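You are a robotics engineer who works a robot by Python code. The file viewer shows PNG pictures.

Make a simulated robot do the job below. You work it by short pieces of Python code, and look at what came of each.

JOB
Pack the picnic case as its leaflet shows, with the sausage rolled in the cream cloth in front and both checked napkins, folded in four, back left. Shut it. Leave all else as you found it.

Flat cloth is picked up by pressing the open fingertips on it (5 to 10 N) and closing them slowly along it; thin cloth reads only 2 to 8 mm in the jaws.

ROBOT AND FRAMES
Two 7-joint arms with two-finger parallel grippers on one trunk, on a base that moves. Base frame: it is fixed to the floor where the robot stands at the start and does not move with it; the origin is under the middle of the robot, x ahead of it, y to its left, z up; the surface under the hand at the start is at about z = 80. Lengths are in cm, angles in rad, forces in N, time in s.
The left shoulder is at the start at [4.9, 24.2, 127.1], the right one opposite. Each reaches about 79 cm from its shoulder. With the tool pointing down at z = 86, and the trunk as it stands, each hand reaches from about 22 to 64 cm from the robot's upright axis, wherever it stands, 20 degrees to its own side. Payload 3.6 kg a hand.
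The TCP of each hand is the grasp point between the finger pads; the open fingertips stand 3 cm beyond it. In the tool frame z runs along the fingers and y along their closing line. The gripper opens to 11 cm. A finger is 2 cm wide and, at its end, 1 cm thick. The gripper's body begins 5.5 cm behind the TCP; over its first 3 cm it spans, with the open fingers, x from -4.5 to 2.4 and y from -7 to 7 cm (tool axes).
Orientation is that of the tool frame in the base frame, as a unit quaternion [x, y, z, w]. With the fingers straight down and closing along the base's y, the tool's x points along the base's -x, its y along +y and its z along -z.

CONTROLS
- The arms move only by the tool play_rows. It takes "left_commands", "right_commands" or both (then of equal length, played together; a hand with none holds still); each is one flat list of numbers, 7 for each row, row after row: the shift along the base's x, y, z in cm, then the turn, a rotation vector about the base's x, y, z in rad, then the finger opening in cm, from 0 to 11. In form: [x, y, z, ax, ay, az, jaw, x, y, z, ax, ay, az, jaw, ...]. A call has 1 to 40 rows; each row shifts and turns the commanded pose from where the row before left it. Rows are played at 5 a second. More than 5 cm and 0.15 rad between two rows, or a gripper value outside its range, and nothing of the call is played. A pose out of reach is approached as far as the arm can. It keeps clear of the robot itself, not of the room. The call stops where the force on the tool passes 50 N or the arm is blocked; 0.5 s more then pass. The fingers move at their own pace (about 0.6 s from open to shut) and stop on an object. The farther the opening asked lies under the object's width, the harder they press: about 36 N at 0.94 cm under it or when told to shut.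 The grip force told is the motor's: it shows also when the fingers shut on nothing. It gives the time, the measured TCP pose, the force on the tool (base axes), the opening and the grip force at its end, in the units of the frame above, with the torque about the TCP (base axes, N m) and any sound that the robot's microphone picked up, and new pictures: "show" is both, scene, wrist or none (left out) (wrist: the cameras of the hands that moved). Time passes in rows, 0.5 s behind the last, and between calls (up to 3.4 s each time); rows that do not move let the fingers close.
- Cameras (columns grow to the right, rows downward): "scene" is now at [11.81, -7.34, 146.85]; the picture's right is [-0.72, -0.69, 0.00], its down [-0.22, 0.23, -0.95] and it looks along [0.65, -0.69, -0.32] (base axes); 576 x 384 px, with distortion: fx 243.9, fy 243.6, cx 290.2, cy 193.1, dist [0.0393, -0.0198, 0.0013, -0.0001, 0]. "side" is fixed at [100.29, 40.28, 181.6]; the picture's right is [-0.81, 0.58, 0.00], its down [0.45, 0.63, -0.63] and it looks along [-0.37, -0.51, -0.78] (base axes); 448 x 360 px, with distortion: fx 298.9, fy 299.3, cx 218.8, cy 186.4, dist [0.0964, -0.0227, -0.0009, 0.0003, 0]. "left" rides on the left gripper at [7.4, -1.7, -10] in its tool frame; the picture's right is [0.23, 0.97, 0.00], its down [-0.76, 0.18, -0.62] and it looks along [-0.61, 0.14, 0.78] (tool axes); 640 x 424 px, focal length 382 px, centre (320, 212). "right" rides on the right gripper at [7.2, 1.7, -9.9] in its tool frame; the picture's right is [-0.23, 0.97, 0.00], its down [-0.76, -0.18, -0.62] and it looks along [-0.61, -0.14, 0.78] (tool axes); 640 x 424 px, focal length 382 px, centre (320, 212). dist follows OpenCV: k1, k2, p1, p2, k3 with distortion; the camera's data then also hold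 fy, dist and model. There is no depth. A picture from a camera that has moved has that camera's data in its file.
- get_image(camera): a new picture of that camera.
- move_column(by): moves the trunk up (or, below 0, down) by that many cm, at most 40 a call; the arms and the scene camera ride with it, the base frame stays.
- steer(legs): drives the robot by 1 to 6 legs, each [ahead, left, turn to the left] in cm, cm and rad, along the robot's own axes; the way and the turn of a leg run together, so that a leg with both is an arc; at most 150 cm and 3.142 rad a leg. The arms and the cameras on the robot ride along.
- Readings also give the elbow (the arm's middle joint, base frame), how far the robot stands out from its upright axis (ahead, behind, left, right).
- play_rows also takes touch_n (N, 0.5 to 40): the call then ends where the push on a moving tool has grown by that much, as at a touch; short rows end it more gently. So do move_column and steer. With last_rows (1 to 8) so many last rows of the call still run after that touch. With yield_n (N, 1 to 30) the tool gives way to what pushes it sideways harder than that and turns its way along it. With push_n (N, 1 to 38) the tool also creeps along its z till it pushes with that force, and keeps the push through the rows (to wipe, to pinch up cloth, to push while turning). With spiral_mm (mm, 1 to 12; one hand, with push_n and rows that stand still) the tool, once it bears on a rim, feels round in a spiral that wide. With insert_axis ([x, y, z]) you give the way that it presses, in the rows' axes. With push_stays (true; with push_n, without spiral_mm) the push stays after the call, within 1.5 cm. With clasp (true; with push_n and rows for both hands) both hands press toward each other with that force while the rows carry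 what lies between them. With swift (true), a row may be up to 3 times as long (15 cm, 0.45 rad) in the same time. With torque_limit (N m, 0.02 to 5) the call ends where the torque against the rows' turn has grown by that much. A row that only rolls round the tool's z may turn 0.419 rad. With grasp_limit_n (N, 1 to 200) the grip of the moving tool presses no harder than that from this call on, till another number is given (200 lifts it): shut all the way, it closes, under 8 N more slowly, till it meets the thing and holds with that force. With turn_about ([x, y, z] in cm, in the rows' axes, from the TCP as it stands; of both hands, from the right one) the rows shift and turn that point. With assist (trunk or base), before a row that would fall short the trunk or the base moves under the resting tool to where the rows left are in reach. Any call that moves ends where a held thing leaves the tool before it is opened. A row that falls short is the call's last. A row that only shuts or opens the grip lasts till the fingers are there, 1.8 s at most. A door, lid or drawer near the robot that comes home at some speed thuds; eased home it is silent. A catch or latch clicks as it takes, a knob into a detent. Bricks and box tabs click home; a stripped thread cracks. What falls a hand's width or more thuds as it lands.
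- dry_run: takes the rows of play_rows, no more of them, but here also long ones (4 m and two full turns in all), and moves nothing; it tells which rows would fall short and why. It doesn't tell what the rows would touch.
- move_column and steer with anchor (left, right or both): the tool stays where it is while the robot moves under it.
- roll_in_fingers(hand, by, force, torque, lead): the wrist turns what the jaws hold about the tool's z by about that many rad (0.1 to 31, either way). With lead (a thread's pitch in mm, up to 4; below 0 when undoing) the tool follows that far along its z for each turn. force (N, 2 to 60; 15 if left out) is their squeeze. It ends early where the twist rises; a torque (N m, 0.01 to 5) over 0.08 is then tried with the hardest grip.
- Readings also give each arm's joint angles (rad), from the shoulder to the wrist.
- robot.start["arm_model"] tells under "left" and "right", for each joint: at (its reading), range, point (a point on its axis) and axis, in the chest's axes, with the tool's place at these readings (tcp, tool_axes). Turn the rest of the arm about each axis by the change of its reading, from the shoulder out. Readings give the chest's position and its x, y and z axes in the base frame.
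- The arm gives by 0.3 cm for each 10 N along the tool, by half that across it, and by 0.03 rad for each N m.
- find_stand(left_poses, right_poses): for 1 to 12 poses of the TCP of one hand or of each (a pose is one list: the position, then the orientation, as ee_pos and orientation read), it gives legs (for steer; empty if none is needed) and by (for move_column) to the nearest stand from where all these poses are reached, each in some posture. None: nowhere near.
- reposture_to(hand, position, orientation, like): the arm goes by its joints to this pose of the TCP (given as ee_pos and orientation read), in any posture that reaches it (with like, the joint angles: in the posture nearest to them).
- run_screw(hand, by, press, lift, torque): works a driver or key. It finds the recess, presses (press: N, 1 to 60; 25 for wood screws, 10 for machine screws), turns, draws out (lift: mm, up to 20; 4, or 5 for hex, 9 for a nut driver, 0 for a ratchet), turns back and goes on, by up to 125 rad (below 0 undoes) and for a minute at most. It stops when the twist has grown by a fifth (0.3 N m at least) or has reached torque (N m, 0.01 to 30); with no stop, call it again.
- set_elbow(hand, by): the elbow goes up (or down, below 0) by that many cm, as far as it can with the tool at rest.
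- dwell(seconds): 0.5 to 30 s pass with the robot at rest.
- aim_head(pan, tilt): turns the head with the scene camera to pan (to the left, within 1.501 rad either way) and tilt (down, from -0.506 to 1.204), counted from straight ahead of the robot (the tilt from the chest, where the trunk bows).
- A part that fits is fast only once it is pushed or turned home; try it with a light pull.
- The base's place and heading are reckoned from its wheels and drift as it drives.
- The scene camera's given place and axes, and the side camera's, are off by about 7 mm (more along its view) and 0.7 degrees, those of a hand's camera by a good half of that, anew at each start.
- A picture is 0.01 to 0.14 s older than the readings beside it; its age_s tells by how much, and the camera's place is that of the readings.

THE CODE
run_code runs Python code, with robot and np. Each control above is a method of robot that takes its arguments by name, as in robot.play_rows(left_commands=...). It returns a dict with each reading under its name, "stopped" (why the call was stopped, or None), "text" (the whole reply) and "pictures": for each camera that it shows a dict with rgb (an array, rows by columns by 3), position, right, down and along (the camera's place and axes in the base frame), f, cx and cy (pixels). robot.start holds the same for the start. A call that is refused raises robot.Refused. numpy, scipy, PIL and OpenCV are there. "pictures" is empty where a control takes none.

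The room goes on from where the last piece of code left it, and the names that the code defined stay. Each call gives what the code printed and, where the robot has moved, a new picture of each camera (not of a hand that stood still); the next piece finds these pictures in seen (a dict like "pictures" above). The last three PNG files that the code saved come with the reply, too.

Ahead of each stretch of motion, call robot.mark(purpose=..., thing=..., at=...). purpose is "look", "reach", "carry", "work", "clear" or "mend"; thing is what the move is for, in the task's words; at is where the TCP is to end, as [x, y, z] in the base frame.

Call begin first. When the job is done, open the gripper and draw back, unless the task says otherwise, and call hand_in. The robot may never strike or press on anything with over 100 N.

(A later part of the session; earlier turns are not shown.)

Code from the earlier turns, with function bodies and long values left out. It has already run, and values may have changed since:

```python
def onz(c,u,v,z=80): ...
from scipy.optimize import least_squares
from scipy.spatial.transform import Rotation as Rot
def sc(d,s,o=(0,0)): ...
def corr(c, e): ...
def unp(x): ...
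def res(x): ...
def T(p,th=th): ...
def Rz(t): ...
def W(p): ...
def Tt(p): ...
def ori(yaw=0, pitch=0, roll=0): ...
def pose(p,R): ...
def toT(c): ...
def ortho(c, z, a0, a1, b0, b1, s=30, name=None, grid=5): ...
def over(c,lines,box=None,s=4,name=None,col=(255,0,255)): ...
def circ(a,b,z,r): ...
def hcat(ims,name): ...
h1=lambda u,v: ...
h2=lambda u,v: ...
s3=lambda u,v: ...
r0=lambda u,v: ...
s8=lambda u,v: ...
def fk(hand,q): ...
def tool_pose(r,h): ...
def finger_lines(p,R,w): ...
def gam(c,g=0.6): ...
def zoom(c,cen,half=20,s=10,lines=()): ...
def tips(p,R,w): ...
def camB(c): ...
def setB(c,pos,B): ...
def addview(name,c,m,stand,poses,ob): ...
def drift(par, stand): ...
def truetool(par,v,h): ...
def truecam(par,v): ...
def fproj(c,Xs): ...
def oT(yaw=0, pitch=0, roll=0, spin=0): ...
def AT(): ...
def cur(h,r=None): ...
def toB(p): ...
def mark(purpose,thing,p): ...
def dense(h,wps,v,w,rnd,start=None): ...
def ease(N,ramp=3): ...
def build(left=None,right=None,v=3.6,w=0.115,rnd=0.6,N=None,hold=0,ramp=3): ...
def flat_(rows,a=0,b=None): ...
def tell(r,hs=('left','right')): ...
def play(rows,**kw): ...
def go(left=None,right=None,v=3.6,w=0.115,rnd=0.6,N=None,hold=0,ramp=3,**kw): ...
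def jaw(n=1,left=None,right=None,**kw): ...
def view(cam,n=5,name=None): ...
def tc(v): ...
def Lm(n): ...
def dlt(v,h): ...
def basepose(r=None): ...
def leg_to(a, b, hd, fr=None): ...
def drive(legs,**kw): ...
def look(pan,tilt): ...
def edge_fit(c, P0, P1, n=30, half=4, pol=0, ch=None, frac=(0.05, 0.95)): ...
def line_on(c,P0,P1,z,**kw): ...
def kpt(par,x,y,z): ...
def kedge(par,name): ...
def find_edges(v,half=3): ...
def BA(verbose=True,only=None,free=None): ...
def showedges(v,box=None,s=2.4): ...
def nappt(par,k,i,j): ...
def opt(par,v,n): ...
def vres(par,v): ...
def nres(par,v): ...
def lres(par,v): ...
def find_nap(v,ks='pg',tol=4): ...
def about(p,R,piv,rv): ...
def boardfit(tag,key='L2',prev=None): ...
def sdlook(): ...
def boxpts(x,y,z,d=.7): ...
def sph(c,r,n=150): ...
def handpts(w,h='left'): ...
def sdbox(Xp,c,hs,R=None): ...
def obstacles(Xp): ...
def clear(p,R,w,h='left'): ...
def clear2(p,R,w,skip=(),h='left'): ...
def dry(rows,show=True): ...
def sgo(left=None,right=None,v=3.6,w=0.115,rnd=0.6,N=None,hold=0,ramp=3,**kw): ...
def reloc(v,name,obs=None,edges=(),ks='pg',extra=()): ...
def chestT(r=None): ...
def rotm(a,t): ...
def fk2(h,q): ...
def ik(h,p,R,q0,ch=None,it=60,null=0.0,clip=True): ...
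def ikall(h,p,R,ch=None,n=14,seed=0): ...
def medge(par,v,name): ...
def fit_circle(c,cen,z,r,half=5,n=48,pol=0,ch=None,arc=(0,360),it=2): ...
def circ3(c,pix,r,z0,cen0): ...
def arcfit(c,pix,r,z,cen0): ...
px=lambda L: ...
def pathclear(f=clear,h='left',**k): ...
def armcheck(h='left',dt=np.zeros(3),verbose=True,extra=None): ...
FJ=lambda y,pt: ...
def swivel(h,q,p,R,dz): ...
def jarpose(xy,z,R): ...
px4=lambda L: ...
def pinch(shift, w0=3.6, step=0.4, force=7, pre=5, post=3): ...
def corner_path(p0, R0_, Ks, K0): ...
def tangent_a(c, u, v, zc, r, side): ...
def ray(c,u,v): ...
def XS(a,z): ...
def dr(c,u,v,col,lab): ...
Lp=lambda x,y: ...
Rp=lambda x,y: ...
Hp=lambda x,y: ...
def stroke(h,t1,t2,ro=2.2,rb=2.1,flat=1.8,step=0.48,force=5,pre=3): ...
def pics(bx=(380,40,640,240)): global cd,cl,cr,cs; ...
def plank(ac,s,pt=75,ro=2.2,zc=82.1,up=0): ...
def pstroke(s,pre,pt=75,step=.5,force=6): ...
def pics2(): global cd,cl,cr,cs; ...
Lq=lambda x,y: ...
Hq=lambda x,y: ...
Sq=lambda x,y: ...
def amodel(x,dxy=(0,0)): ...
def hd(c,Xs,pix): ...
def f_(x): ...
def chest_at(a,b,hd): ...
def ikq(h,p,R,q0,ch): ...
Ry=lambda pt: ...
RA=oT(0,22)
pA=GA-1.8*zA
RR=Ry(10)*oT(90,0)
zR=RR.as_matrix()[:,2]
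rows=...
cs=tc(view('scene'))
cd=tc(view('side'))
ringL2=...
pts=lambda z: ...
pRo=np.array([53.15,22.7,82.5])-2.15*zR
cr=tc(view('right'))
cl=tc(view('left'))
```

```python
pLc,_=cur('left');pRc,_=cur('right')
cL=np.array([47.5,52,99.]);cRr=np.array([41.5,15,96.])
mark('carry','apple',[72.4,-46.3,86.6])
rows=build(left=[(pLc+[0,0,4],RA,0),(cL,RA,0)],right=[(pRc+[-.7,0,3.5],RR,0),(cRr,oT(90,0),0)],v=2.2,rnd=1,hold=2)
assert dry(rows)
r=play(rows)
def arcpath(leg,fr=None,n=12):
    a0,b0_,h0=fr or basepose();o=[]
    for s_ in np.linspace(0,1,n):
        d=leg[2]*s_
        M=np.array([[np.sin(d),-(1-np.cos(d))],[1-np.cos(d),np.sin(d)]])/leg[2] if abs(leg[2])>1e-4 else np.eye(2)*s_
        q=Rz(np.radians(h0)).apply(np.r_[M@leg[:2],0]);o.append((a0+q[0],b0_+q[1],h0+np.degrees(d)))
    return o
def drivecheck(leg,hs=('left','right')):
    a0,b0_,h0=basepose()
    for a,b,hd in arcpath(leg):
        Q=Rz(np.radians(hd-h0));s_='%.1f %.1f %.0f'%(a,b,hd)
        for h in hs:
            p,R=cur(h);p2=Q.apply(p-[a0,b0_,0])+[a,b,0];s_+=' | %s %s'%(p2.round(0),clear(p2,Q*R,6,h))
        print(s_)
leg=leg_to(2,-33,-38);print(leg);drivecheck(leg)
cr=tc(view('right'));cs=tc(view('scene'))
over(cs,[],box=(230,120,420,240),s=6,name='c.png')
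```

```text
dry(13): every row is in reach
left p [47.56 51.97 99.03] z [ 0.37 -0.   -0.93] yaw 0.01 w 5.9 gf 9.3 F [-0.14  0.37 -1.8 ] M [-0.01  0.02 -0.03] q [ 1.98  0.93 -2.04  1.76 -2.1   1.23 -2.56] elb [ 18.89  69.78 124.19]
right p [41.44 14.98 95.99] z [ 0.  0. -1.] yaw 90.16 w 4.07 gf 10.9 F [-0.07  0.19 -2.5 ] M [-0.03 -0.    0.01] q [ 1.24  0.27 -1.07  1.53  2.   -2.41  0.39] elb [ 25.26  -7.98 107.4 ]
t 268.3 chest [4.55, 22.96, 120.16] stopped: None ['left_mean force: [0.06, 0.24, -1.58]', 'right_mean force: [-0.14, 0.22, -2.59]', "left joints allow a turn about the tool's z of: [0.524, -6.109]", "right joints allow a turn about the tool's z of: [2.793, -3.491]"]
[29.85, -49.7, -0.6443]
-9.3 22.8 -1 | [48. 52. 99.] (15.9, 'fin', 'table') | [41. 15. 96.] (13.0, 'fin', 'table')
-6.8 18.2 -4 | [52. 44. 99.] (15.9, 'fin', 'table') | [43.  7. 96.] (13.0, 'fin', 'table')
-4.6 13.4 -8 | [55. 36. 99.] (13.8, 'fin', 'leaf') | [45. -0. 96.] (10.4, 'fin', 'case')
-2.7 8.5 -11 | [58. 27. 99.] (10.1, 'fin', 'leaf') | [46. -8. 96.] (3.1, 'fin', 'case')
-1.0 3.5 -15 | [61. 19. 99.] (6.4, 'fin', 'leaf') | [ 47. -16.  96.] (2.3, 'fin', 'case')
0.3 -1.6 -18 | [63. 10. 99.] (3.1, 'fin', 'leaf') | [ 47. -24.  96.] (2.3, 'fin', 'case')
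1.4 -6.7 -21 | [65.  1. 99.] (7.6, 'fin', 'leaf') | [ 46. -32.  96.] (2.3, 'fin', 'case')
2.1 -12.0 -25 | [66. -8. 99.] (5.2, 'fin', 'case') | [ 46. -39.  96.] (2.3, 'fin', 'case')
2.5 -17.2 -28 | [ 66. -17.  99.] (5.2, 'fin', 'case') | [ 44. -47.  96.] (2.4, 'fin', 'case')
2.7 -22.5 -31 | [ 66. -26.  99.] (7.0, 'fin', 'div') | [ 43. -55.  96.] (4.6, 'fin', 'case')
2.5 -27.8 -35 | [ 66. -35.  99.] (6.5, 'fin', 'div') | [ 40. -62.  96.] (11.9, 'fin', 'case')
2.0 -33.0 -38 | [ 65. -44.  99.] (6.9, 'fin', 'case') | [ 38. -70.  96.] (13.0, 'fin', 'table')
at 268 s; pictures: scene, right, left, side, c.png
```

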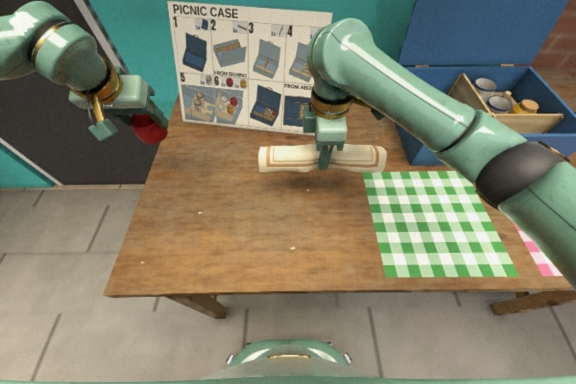

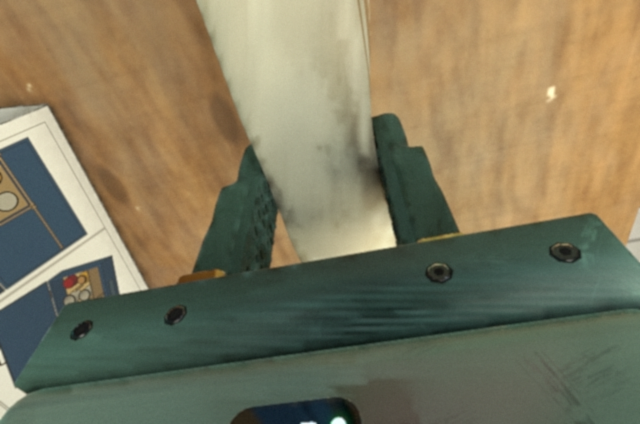

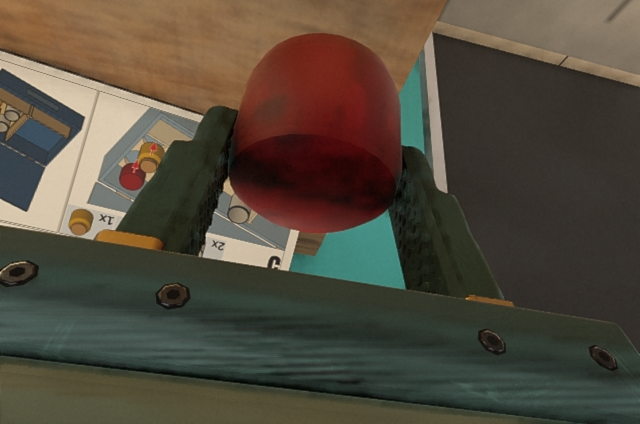

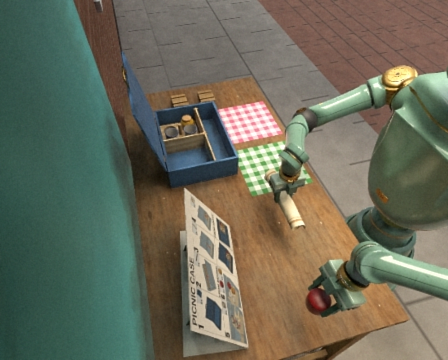

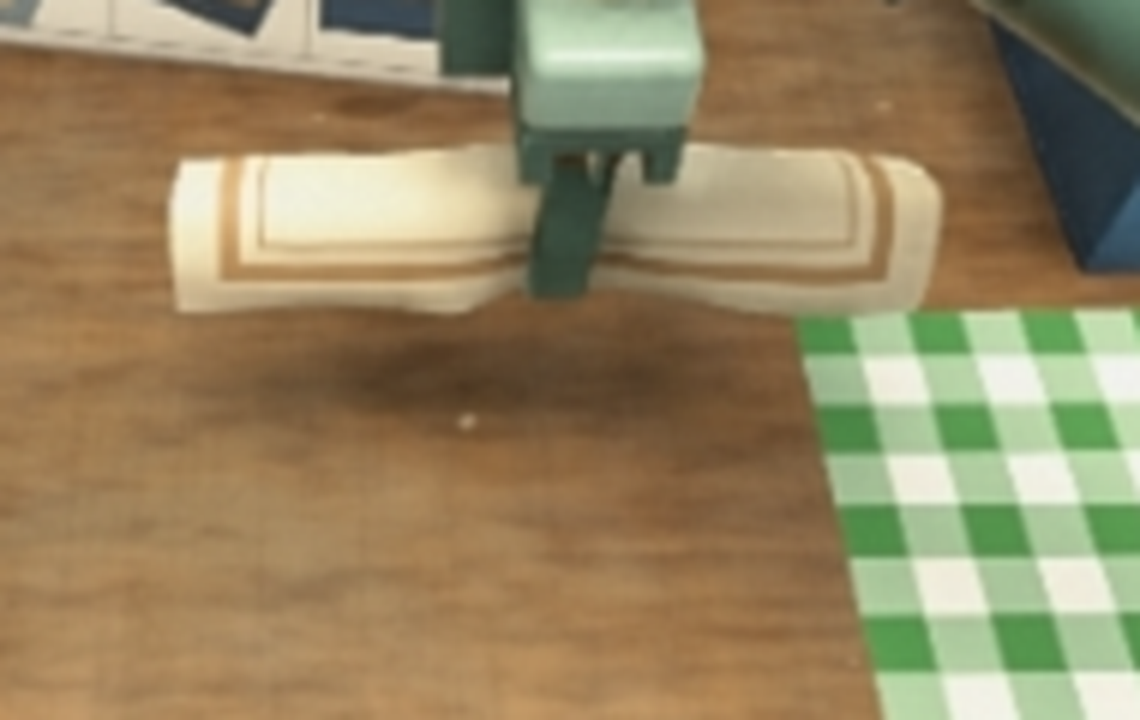

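```python
def drivecheck(legs,hs=('left','right')):
    a0,b0_,h0=basepose();fr=None
    for leg in legs:
        for a,b,hd in arcpath(leg,fr,8):
            Q=Rz(np.radians(hd-h0));s_='%.1f %.1f %.0f'%(a,b,hd)
            for h in hs:
                p,R=cur(h);p2=Q.apply(p-[a0,b0_,0])+[a,b,0];s_+=' | %s %s'%(p2.round(0),clear(p2,Q*R,6,h))
            print(s_,(p2+Q.apply([2.3,13.5,0])).round(0))
        fr=(a,b,hd)
l1=leg_to(-6,-26.8,-38);l2=leg_to(2,-33,-38,fr=(-6,-26.8,-38));print(l1,l2);drivecheck([l1,l2])
```

```text
[20.07, -46.48, -0.6443] [10.12, 0.04, 0.0]
-9.3 22.8 -1 | [48. 52. 99.] (15.9, 'fin', 'table') | [41. 15. 96.] (13.0, 'fin', 'table') [44. 28. 96.]
-6.9 16.0 -6 | [52. 40. 99.] (15.9, 'fin', 'table') | [43.  4. 96.] (13.0, 'fin', 'table') [46. 17. 96.]
-5.1 9.0 -12 | [56. 27. 99.] (12.0, 'fin', 'leaf') | [43. -8. 96.] (3.7, 'fin', 'case') [48.  5. 96.]
-3.9 1.9 -17 | [59. 14. 99.] (7.6, 'fin', 'leaf') | [ 43. -20.  96.] (3.2, 'fin', 'case') [49. -7. 96.]
-3.5 -5.3 -22 | [60.  1. 99.] (9.6, 'fin', 'leaf') | [ 41. -31.  96.] (4.5, 'fin', 'case') [ 48. -19.  96.]
-3.6 -12.5 -27 | [ 60. -12.  99.] (5.4, 'fin', 'case') | [ 38. -42.  96.] (7.1, 'fin', 'case') [ 46. -31.  96.]
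-4.5 -19.7 -33 | [ 59. -25.  99.] (6.5, 'fin', 'div') | [ 35. -53.  96.] (10.9, 'fin', 'case') [ 44. -43.  96.]
-6.0 -26.8 -38 | [ 57. -38.  99.] (6.5, 'fin', 'div') | [ 30. -64.  96.] (13.0, 'fin', 'table') [ 40. -54.  96.]
-6.0 -26.8 -38 | [ 57. -38.  99.] (6.5, 'fin', 'div') | [ 30. -64.  96.] (13.0, 'fin', 'table') [ 40. -54.  96.]
-4.9 -27.7 -38 | [ 58. -39.  99.] (6.6, 'fin', 'div') | [ 31. -64.  96.] (13.0, 'fin', 'table') [ 41. -55.  96.]
-3.7 -28.6 -38 | [ 59. -39.  99.] (6.5, 'fin', 'div') | [ 32. -65.  96.] (13.0, 'fin', 'table') [ 42. -56.  96.]
-2.6 -29.5 -38 | [ 60. -40.  99.] (6.5, 'fin', 'div') | [ 33. -66.  96.] (13.0, 'fin', 'table') [ 43. -57.  96.]
-1.4 -30.3 -38 | [ 62. -41.  99.] (6.5, 'fin', 'div') | [ 34. -67.  96.] (13.0, 'fin', 'table') [ 44. -58.  96.]
-0.3 -31.2 -38 | [ 63. -42.  99.] (6.6, 'fin', 'div') | [ 36. -68.  96.] (13.0, 'fin', 'table') [ 46. -59.  96.]
0.9 -32.1 -38 | [ 64. -43.  99.] (7.0, 'fin', 'div') | [ 37. -69.  96.] (13.0, 'fin', 'table') [ 47. -59.  96.]
2.0 -33.0 -38 | [ 65. -44.  99.] (6.9, 'fin', 'case') | [ 38. -70.  96.] (13.0, 'fin', 'table') [ 48. -60.  96.]
at 268 s; pictures: none, as the robot has not moved
```

```python
l1=leg_to(-10,-23.6,-38);l2=leg_to(2,-33,-38,fr=(-10,-23.6,-38));print(l1,l2)
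mark('carry','apple',[72.4,-46.3,86.6])
r=drive([l1,l2])
vs=view('scene',6);cs=tc(vs);vl=view('left');cl=tc(vl)
K=lambda a0,a1,b0,b1,z:np.array([[a0,b0,z],[a1,b0,z],[a1,b1,z],[a0,b1,z],[a0,b0,z]])
def dens(P,n=12): return np.vstack([np.linspace(P[i],P[i+1],n) for i in range(len(P)-1)])
caseL=[dens(K(49.05,79.05,-52.9,-11.9,90.7)),dens(K(19.2,47.2,-26.4,1.7,80)),dens(K(19.2,47.15,-59.4,-31.3,80))]
over(cs,caseL,s=2.4,name='s.png')
over(cl,[circ([72.95,-46.7,82.65],3.2) if 0 else np.array([[72.95+3.2*np.cos(t),-46.7+3.2*np.sin(t),82.65] for t in np.linspace(0,6.29,40)])],s=2,name='a.png')
```

```text
[15.14, -44.77, -0.6443] [15.24, -0.02, 0.0]
left p [ 65.16 -44.72  99.  ] z [ 0.29 -0.23 -0.93] yaw -37.58 w 5.9 gf 9.5 F [ 0.56  0.21 -1.5 ] M [ 0.03  0.09 -0.04] q [ 1.98  0.93 -2.04  1.76 -2.1   1.23 -2.56] elb [ 53.23 -12.99 124.2 ]
right p [ 37.75 -70.29  95.96] z [ 0. -0. -1.] yaw 52.62 w 4.07 gf 10.7 F [ 0.19  0.07 -2.5 ] M [-0.02  0.03  0.02] q [ 1.24  0.27 -1.07  1.53  2.   -2.41  0.39] elb [ 10.97 -78.55 107.39]
t 290.2 chest [-6.56, -35.93, 120.16] stopped: None []
base [  2.56 -33.55 -38.84] [58.0, 32.0, 55.0, 37.0]
at 290 s; pictures: scene, right, left, side, s.png, a.png
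```

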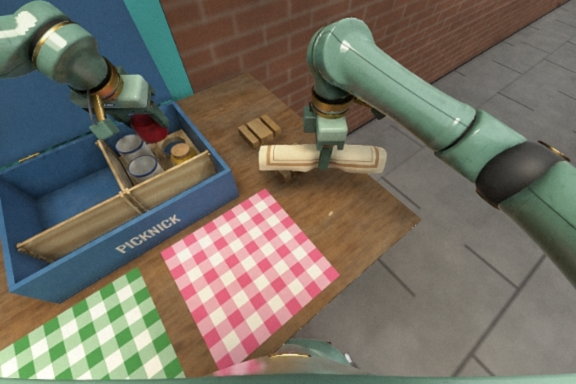

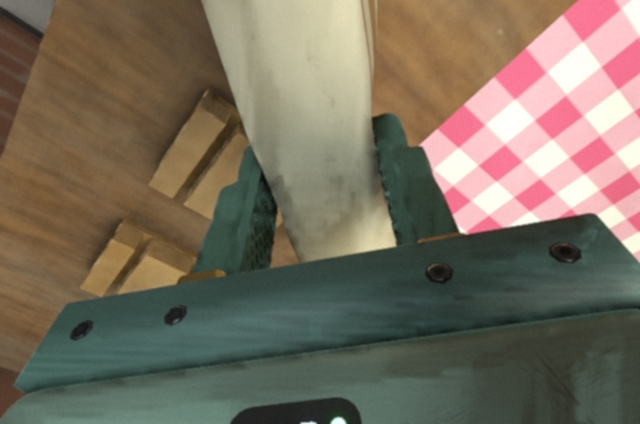

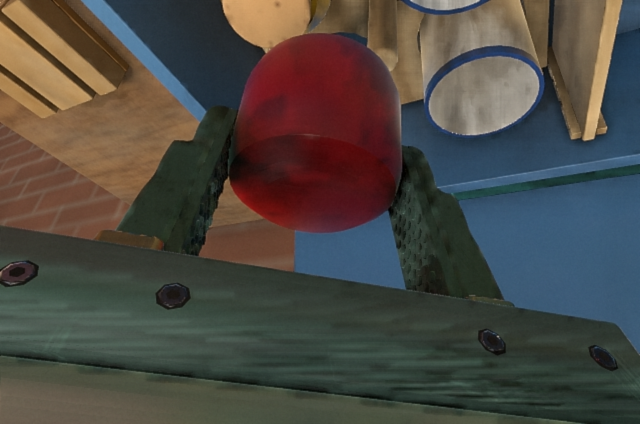

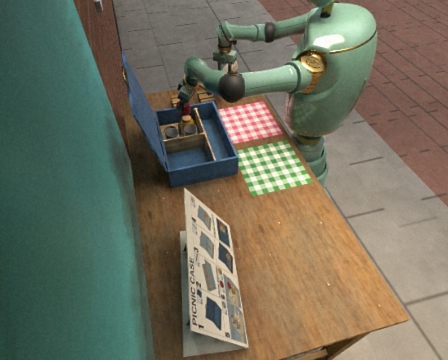

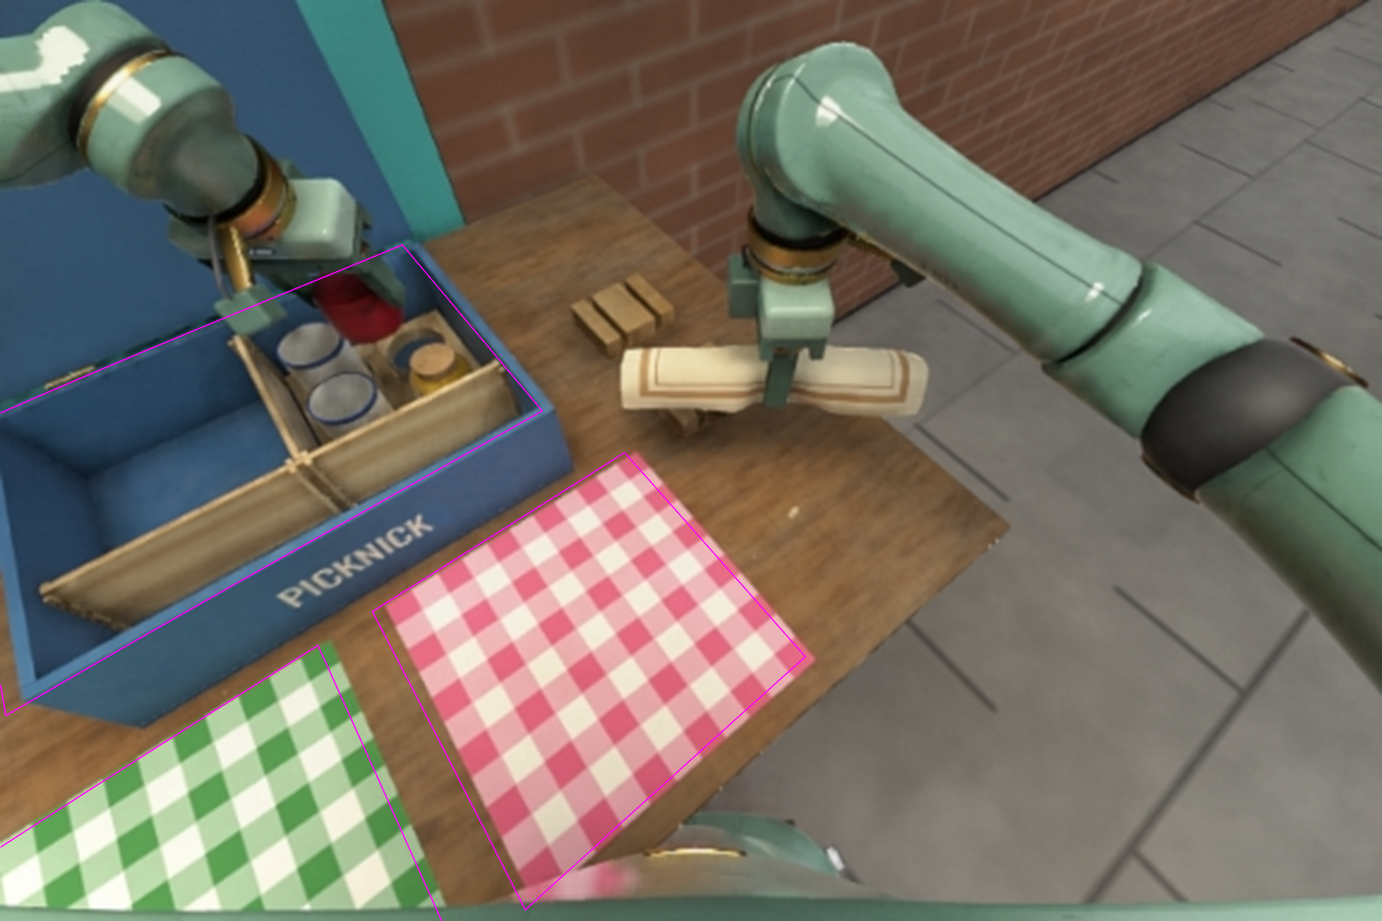

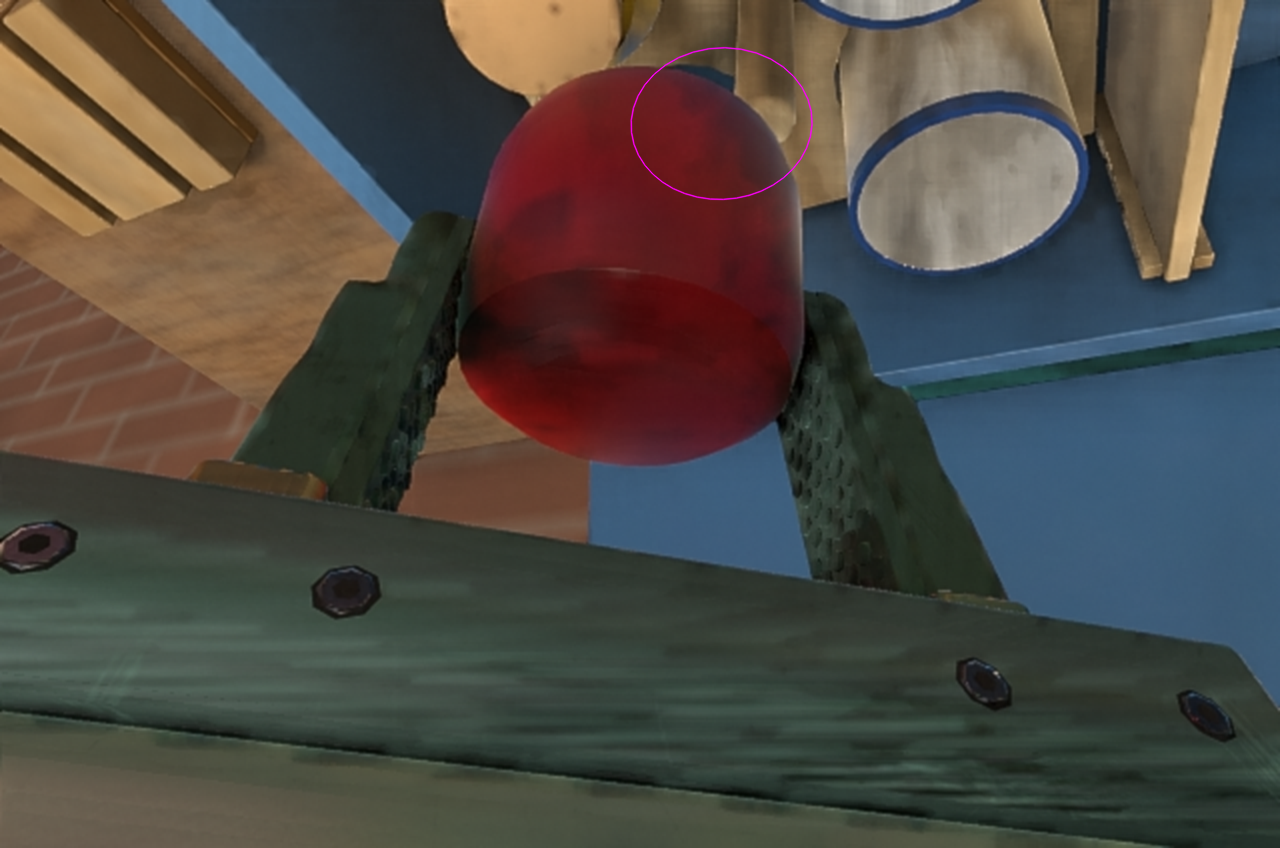

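```python
reloc(vs,'H30',obs={'pFR':(637/2.4,452/2.4),'kFLt':(22/2.4,698/2.4),'kFLb':(143/2.4,727/2.4),'kFRt':(549/2.4,408/2.4)},edges=[('oF',.05,.95),('iF',.05,.95),('bF',.05,.95)],ks='p')
cs=tc(vs);cl=tc(vl)
over(cs,caseL+[circ(72.95,-46.7,82.65,3.2)],box=(0,60,350,384),s=3.6,name='s.png')
inner=dens(K(50.05,78.05,-51.9,-12.9,90.7))
over(cl,[circ(72.95,-46.7,82.65,3.2),dens(K(49.05,79.05,-52.9,-11.9,90.7))[10:34],inner[10:34],np.array([[60,-32.4,89.37],[78,-32.4,89.37]])],s=2,name='a.png')
print(cur('left')[0])
```

```text
cost 6.7
('D', 4) [ 0.6  -0.04] 2.2
H30  rms 1.06 [('kFRt', [2.4, 0.3])] oF:-0.1 iF:-0.0 bF:-0.1
{'p': 14} base [  2.72 -33.13 -37.96]
[ 65.49 -43.34  99.  ]
at 290 s; pictures: s.png, a.png
```

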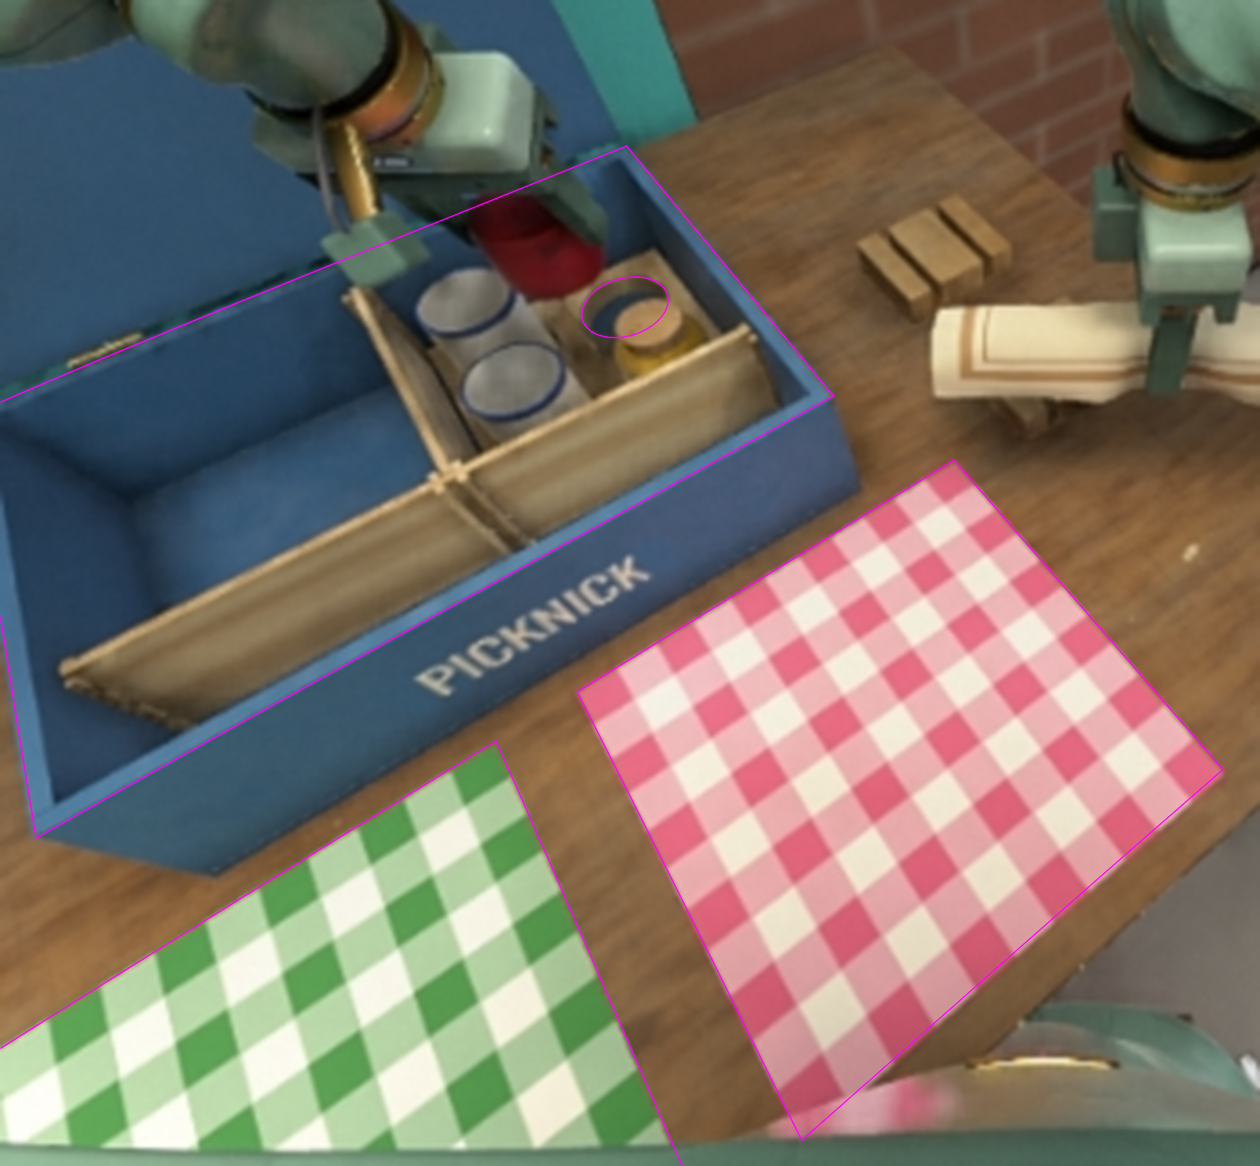

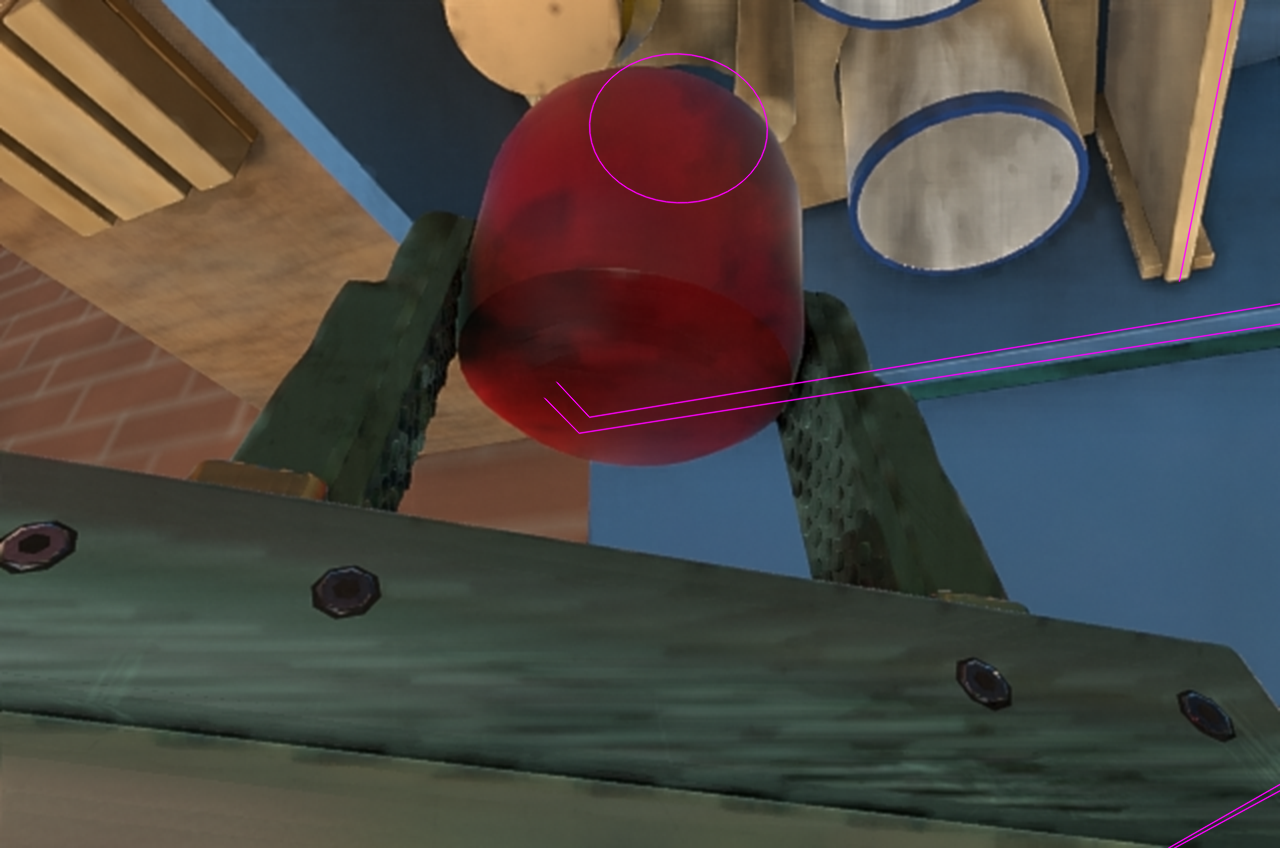

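```python
YA=-36;RP=oT(YA,22);offA=Rz(np.radians(YA)).apply([.66,0,-5.63])
hole=np.array([73.0,-46.75]);ph=np.r_[hole,83.7]-offA
mark('carry','apple',np.r_[hole,80.9]-offA)
rows=build(left=[(ph+[-1.5,.6,8.5],RP,0),(ph+[0,0,5],),(ph,)],v=2.0,rnd=.8,hold=1)
assert dry(rows);print(pathclear(w=6));o=armcheck('left',verbose=False);print(min(x[1] for x in o))
r=play(rows)
vl=view('left');cl=tc(vl);cs=tc(view('scene'));cd=tc(view('side'))
over(cl,[circ(*hole,82.65,3.2)],box=(160,0,480,160),s=4.5,name='a.png')
over(cl,[],box=(160,0,480,160),s=4.5,name='b.png')
```

```text
dry(11): every row is in reach
(1.1, 'fin', 'case')
11.51390932014128
left p [ 72.37 -46.3   89.33] z [ 0.31 -0.22 -0.93] yaw -36.21 w 5.9 gf 9.0 F [ 0.19  0.07 -1.  ] M [ 0.06  0.08 -0.02] q [ 1.69  0.73 -1.99  1.28 -1.99  0.98 -2.7 ] elb [ 53.97 -18.44 118.29]
t 292.6 chest [-6.58, -35.9, 120.16] stopped: None ["left joints allow a turn about the tool's z of: [0.349, -6.109]"]
at 293 s; pictures: scene, left, side, a.png, b.png
```

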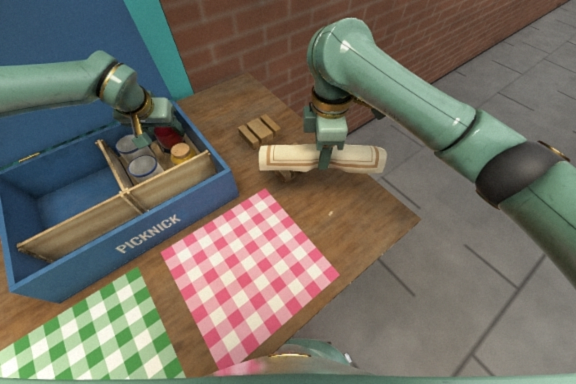

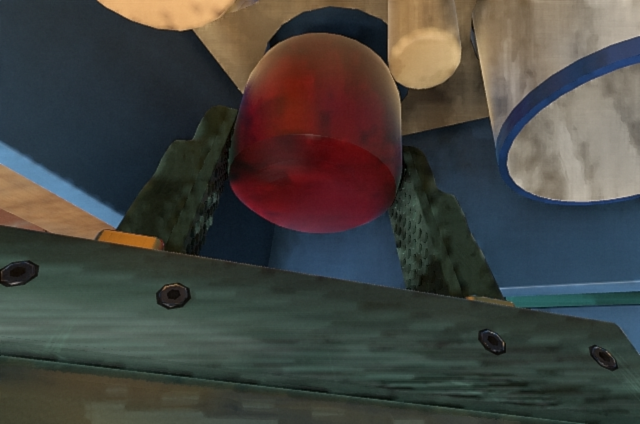

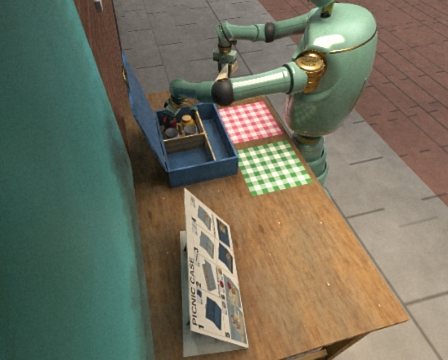

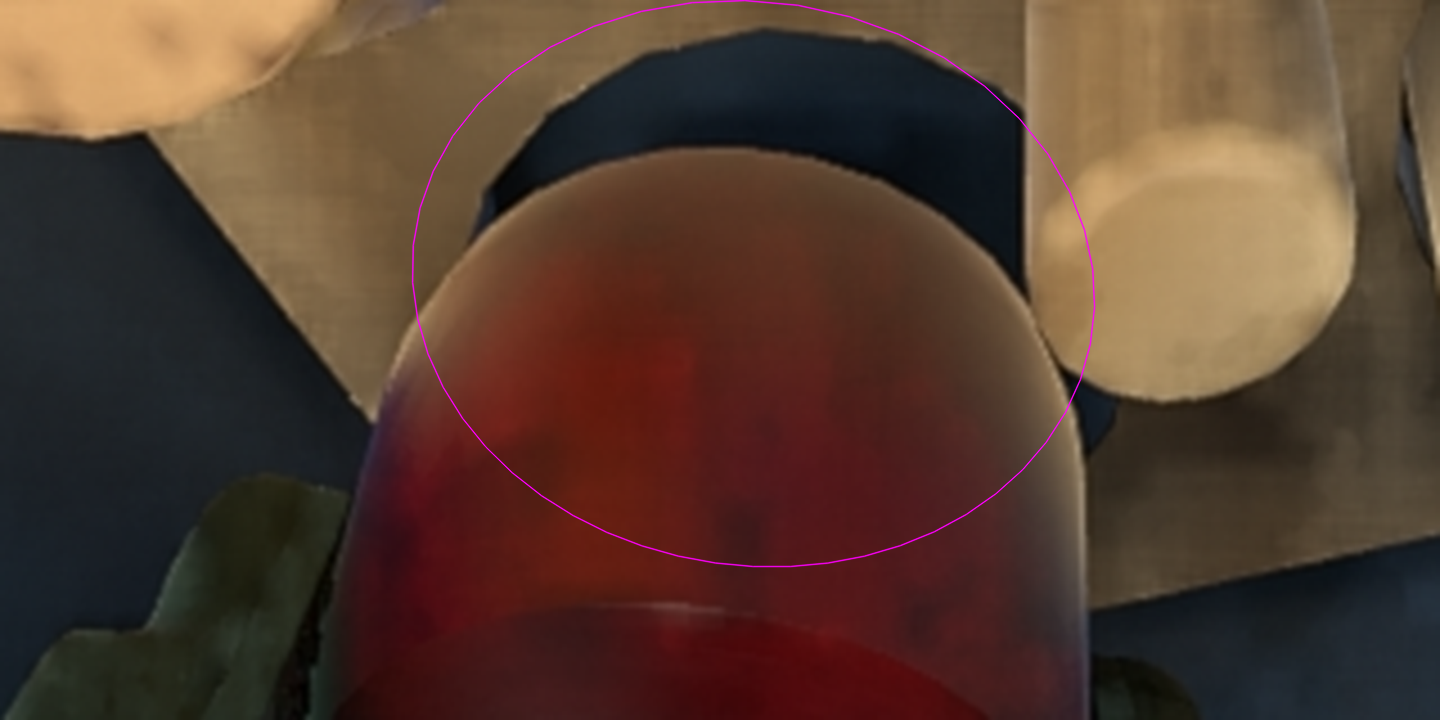

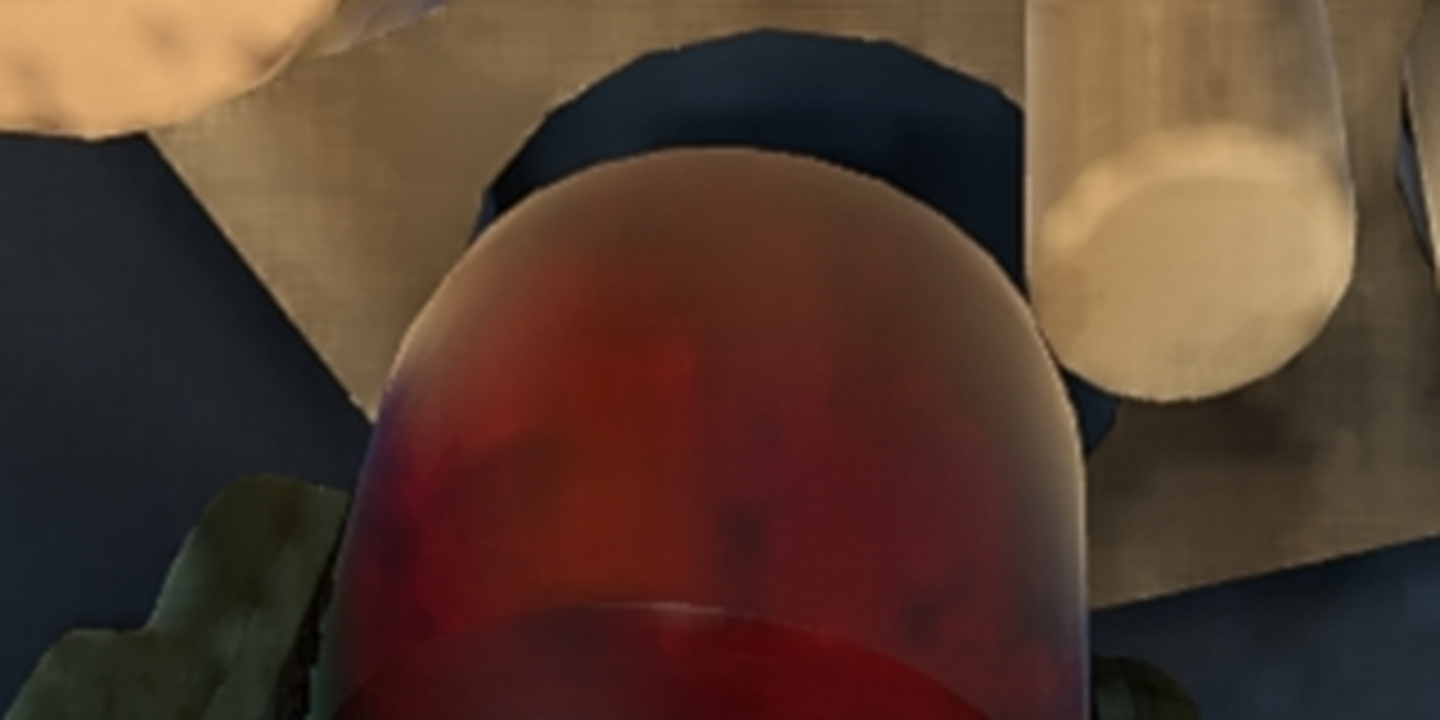

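```python
Q_=lambda x,y:(160+x/4.5,y/4.5)
hp=[Q_(*p) for p in[(478,215),(490,188),(545,117),(640,58),(760,29),(880,41),(995,86),(1020,108),(1115,410),(1100,443)]]
for z in(82.5,82.65,82.8): print(z,arcfit(cl,hp,3.22,z,hole))
ring3=[(230,172),(245,149),(275,137),(310,134),(350,142),(383,163),(398,190),(388,213),(360,228),(325,232),(285,225),(250,204)]
p,R=cur('left')
for dz in(-.7,-.5,-.3):
    pts=np.array([onz(cl,u,v,p[2]+dz)[:2] for u,v in ring3]);s=least_squares(lambda x:np.linalg.norm(pts-x[:2],axis=1)-x[2],[73,-46,3]);print(dz,s.x.round(2))
print('by grasp',p+offA)
# other landmarks for the height: post top, tray corner, cup rim
print(onz(cl,*Q_(1090,608),82.65),onz(cl,*Q_(1440,535),82.65),onz(cl,*Q_(150,135),82.65),onz(cl,*Q_(375,420),82.65))
print(onz(cl,520,287,90.7),onz(cl,630,284,90.7),onz(cl,10,144,90.7),onz(cl,110,210,90.7))
```

```text
82.5 (array([ 73.48, -46.49]), array([-0.  ,  0.  ,  0.01,  0.01,  0.02, -0.  ,  0.01, -0.03, -0.  ,  0.03]))
82.65 (array([ 73.4 , -46.46]), array([-0.03, -0.02, -0.01,  0.  ,  0.02,  0.  ,  0.01, -0.02, -0.03, -0.01]))
82.8 (array([ 73.32, -46.44]), array([-0.06, -0.05, -0.02,  0.  ,  0.03,  0.01,  0.02, -0.02, -0.06, -0.04]))
-0.7 [ 73.1  -46.74   2.94]
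-0.5 [ 72.83 -46.59   2.86]
-0.3 [ 72.55 -46.44   2.78]
by grasp [ 72.9  -46.69  83.7 ]
[ 77.78 -44.65  82.65] [ 77.82 -41.02  82.65] [ 69.27 -50.88  82.65] [ 72.71 -50.83  82.65]
[ 78.17 -40.61  90.7 ] [ 78.45 -37.3   90.7 ] [ 66.34 -51.3   90.7 ] [ 69.41 -51.59  90.7 ]
at 293 s; pictures: none, as the robot has not moved
```

```python
p,R=cur('left');p1=p+[.46,.22,0]
r=go(left=[(p1+[0,0,-.5],RP,0),([p1[0],p1[1],86.1],)],v=.35,rnd=0,ramp=1,touch_n=4)
cl=tc(view('left'));over(cl,[],box=(160,0,480,240),s=3.5,name='b.png')
```

```text
left p [ 72.88 -46.07  86.43] z [ 0.3  -0.22 -0.93] yaw -35.72 w 5.9 gf 9.8 F [0.99 0.5  2.6 ] M [-0.01  0.09 -0.03] q [ 1.62  0.7  -1.98  1.2  -1.97  0.93 -2.71] elb [ 53.81 -19.37 116.5 ]
t 295.0 chest [-6.61, -35.86, 120.15] stopped: None ["left joints allow a turn about the tool's z of: [0.349, -6.109]"]
at 295 s; pictures: scene, left, side, b.png
```

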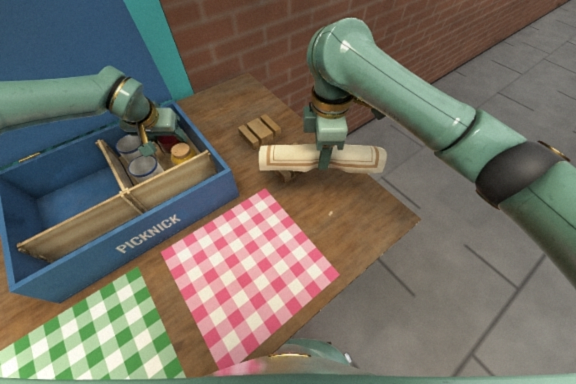

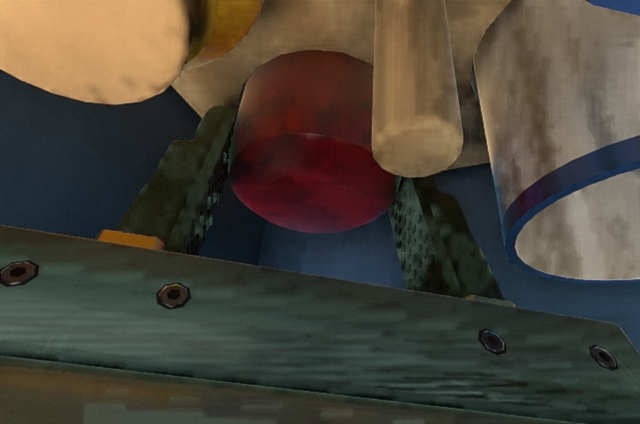

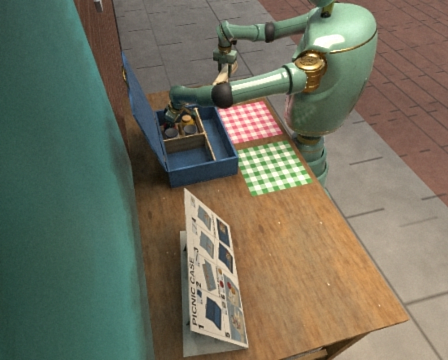

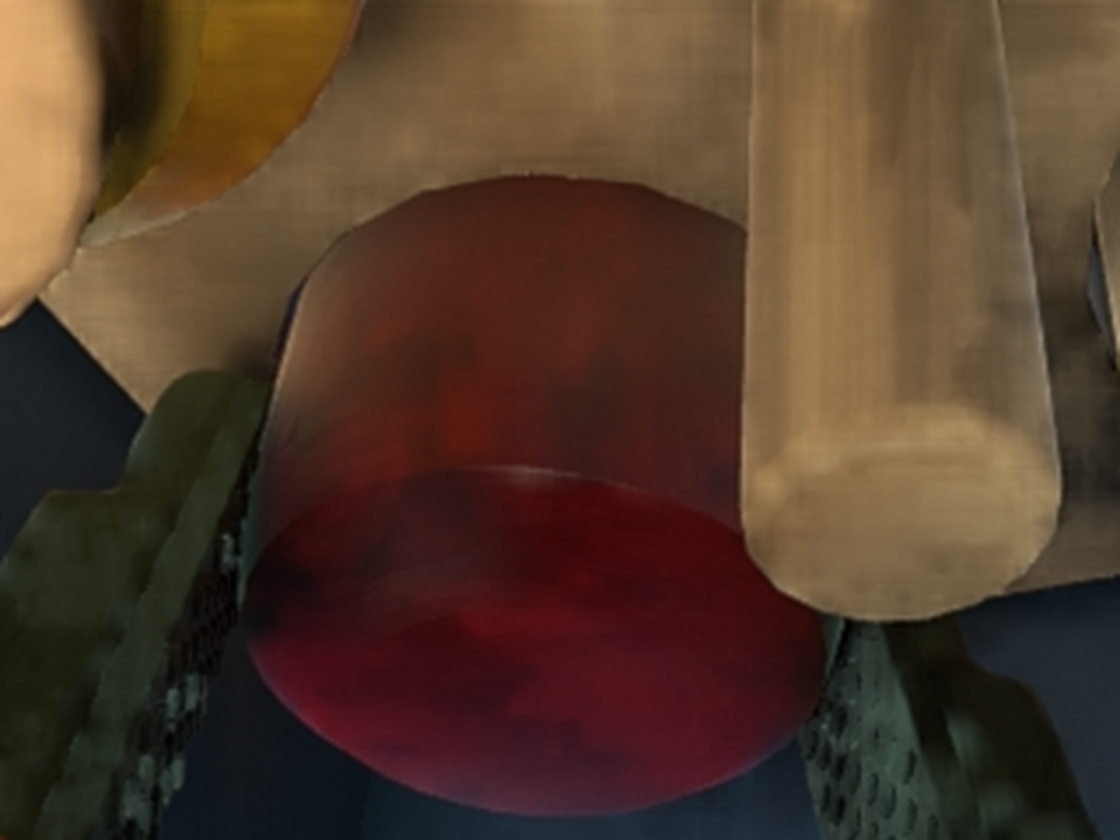

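```python
def relT(st):
    a0,b0_,h0=basepose();Q=Rz(np.radians(h0-st[2]))
    return lambda wps:[(Q.apply(np.array(w[0],float)-[st[0],st[1],0])+[a0,b0_,0],Q*w[1],*w[2:]) for w in wps]
def sync(left,right,v=4.5,w=.14):
    # both hands pass their k-th waypoints together
    A,t=AT();S={h:cur(h) for h in('left','right')};out={'left':[],'right':[]}
    for wl,wr in zip(left,right):
        W={'left':wl,'right':wr};n=max(1,int(np.ceil(max(max(np.linalg.norm(W[h][0]-S[h][0])/v,(W[h][1]*S[h][1].inv()).magnitude()/w) for h in W))))
        for h in W:
            out[h]+=[np.r_[A.T@(W[h][0]-S[h][0])/n,A.T@(W[h][1]*S[h][1].inv()).as_rotvec()/n,3]]*n;S[h]=(W[h][0],W[h][1])
    return {h:np.array(x) for h,x in out.items()}
Rx=lambda d:Rot.from_rotvec([np.radians(d),0,0])
def tipP(tip,R): return np.array(tip,float)-3*R.as_matrix()[:,2]
def TP(tip,R,j=None): return (tipP(tip,R),R,j)
for st in[(-7,-20,0),(-7,-15,0),(-10,-17,0)]:
  for ny in(0,180):
    T_=relT(st);c=-12.35
    Rf=Ry(10)*oT(180);Rn=oT(ny)
    L=[([45,5,99],oT(90)),([44,c+8,95],Rf),TP([43.7,c,80],Rf),TP([43.7,c,96],Rf),TP([43.7,c-14,81],Rx(20)*Rf)]
    R_=[([45,-35,99],oT(90)),([26,c-12,95],Rn),TP([22.7,c,80],Rn),TP([22.7,c,96],Rn),TP([22.7,c-14,81],Rx(20)*Rn)]
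    print(st,ny,end=' ');dry(sync(T_(L),T_(R_),v=9,w=.3))
```

```text
(-7, -20, 0) 0 dry(19): every row is in reach
(-7, -20, 0) 180 dry(19): every row is in reach
(-7, -15, 0) 0 dry(19): left hand would fall short: row 19 (row 19: joint 2 at its end (1 is at the shoulder); short by 3.9 cm and 0.052 rad; the last pose is in reach with the trunk moved by -25.0 cm; with assist the robot looks for a place from which the rows are in reach)
(-7, -15, 0) 180 dry(19): left hand would fall short: row 19 (row 19: joint 2 at its end (1 is at the shoulder); short by 3.9 cm and 0.052 rad; the last pose is in reach with the trunk moved by -25.0 cm; with assist the robot looks for a place from which the rows are in reach)
(-10, -17, 0) 0 dry(19): left hand would fall short: row 19 (row 19: joint 2 at its end (1 is at the shoulder); short by 3.9 cm and 0.052 rad; the last pose is in reach with the trunk moved by -25.0 cm; with assist the robot looks for a place from which the rows are in reach)
(-10, -17, 0) 180 dry(19): left hand would fall short: row 19 (row 19: joint 2 at its end (1 is at the shoulder); short by 3.9 cm and 0.052 rad; the last pose is in reach with the trunk moved by -25.0 cm; with assist the robot looks for a place from which the rows are in reach)
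at 295 s; pictures: scene, side
```

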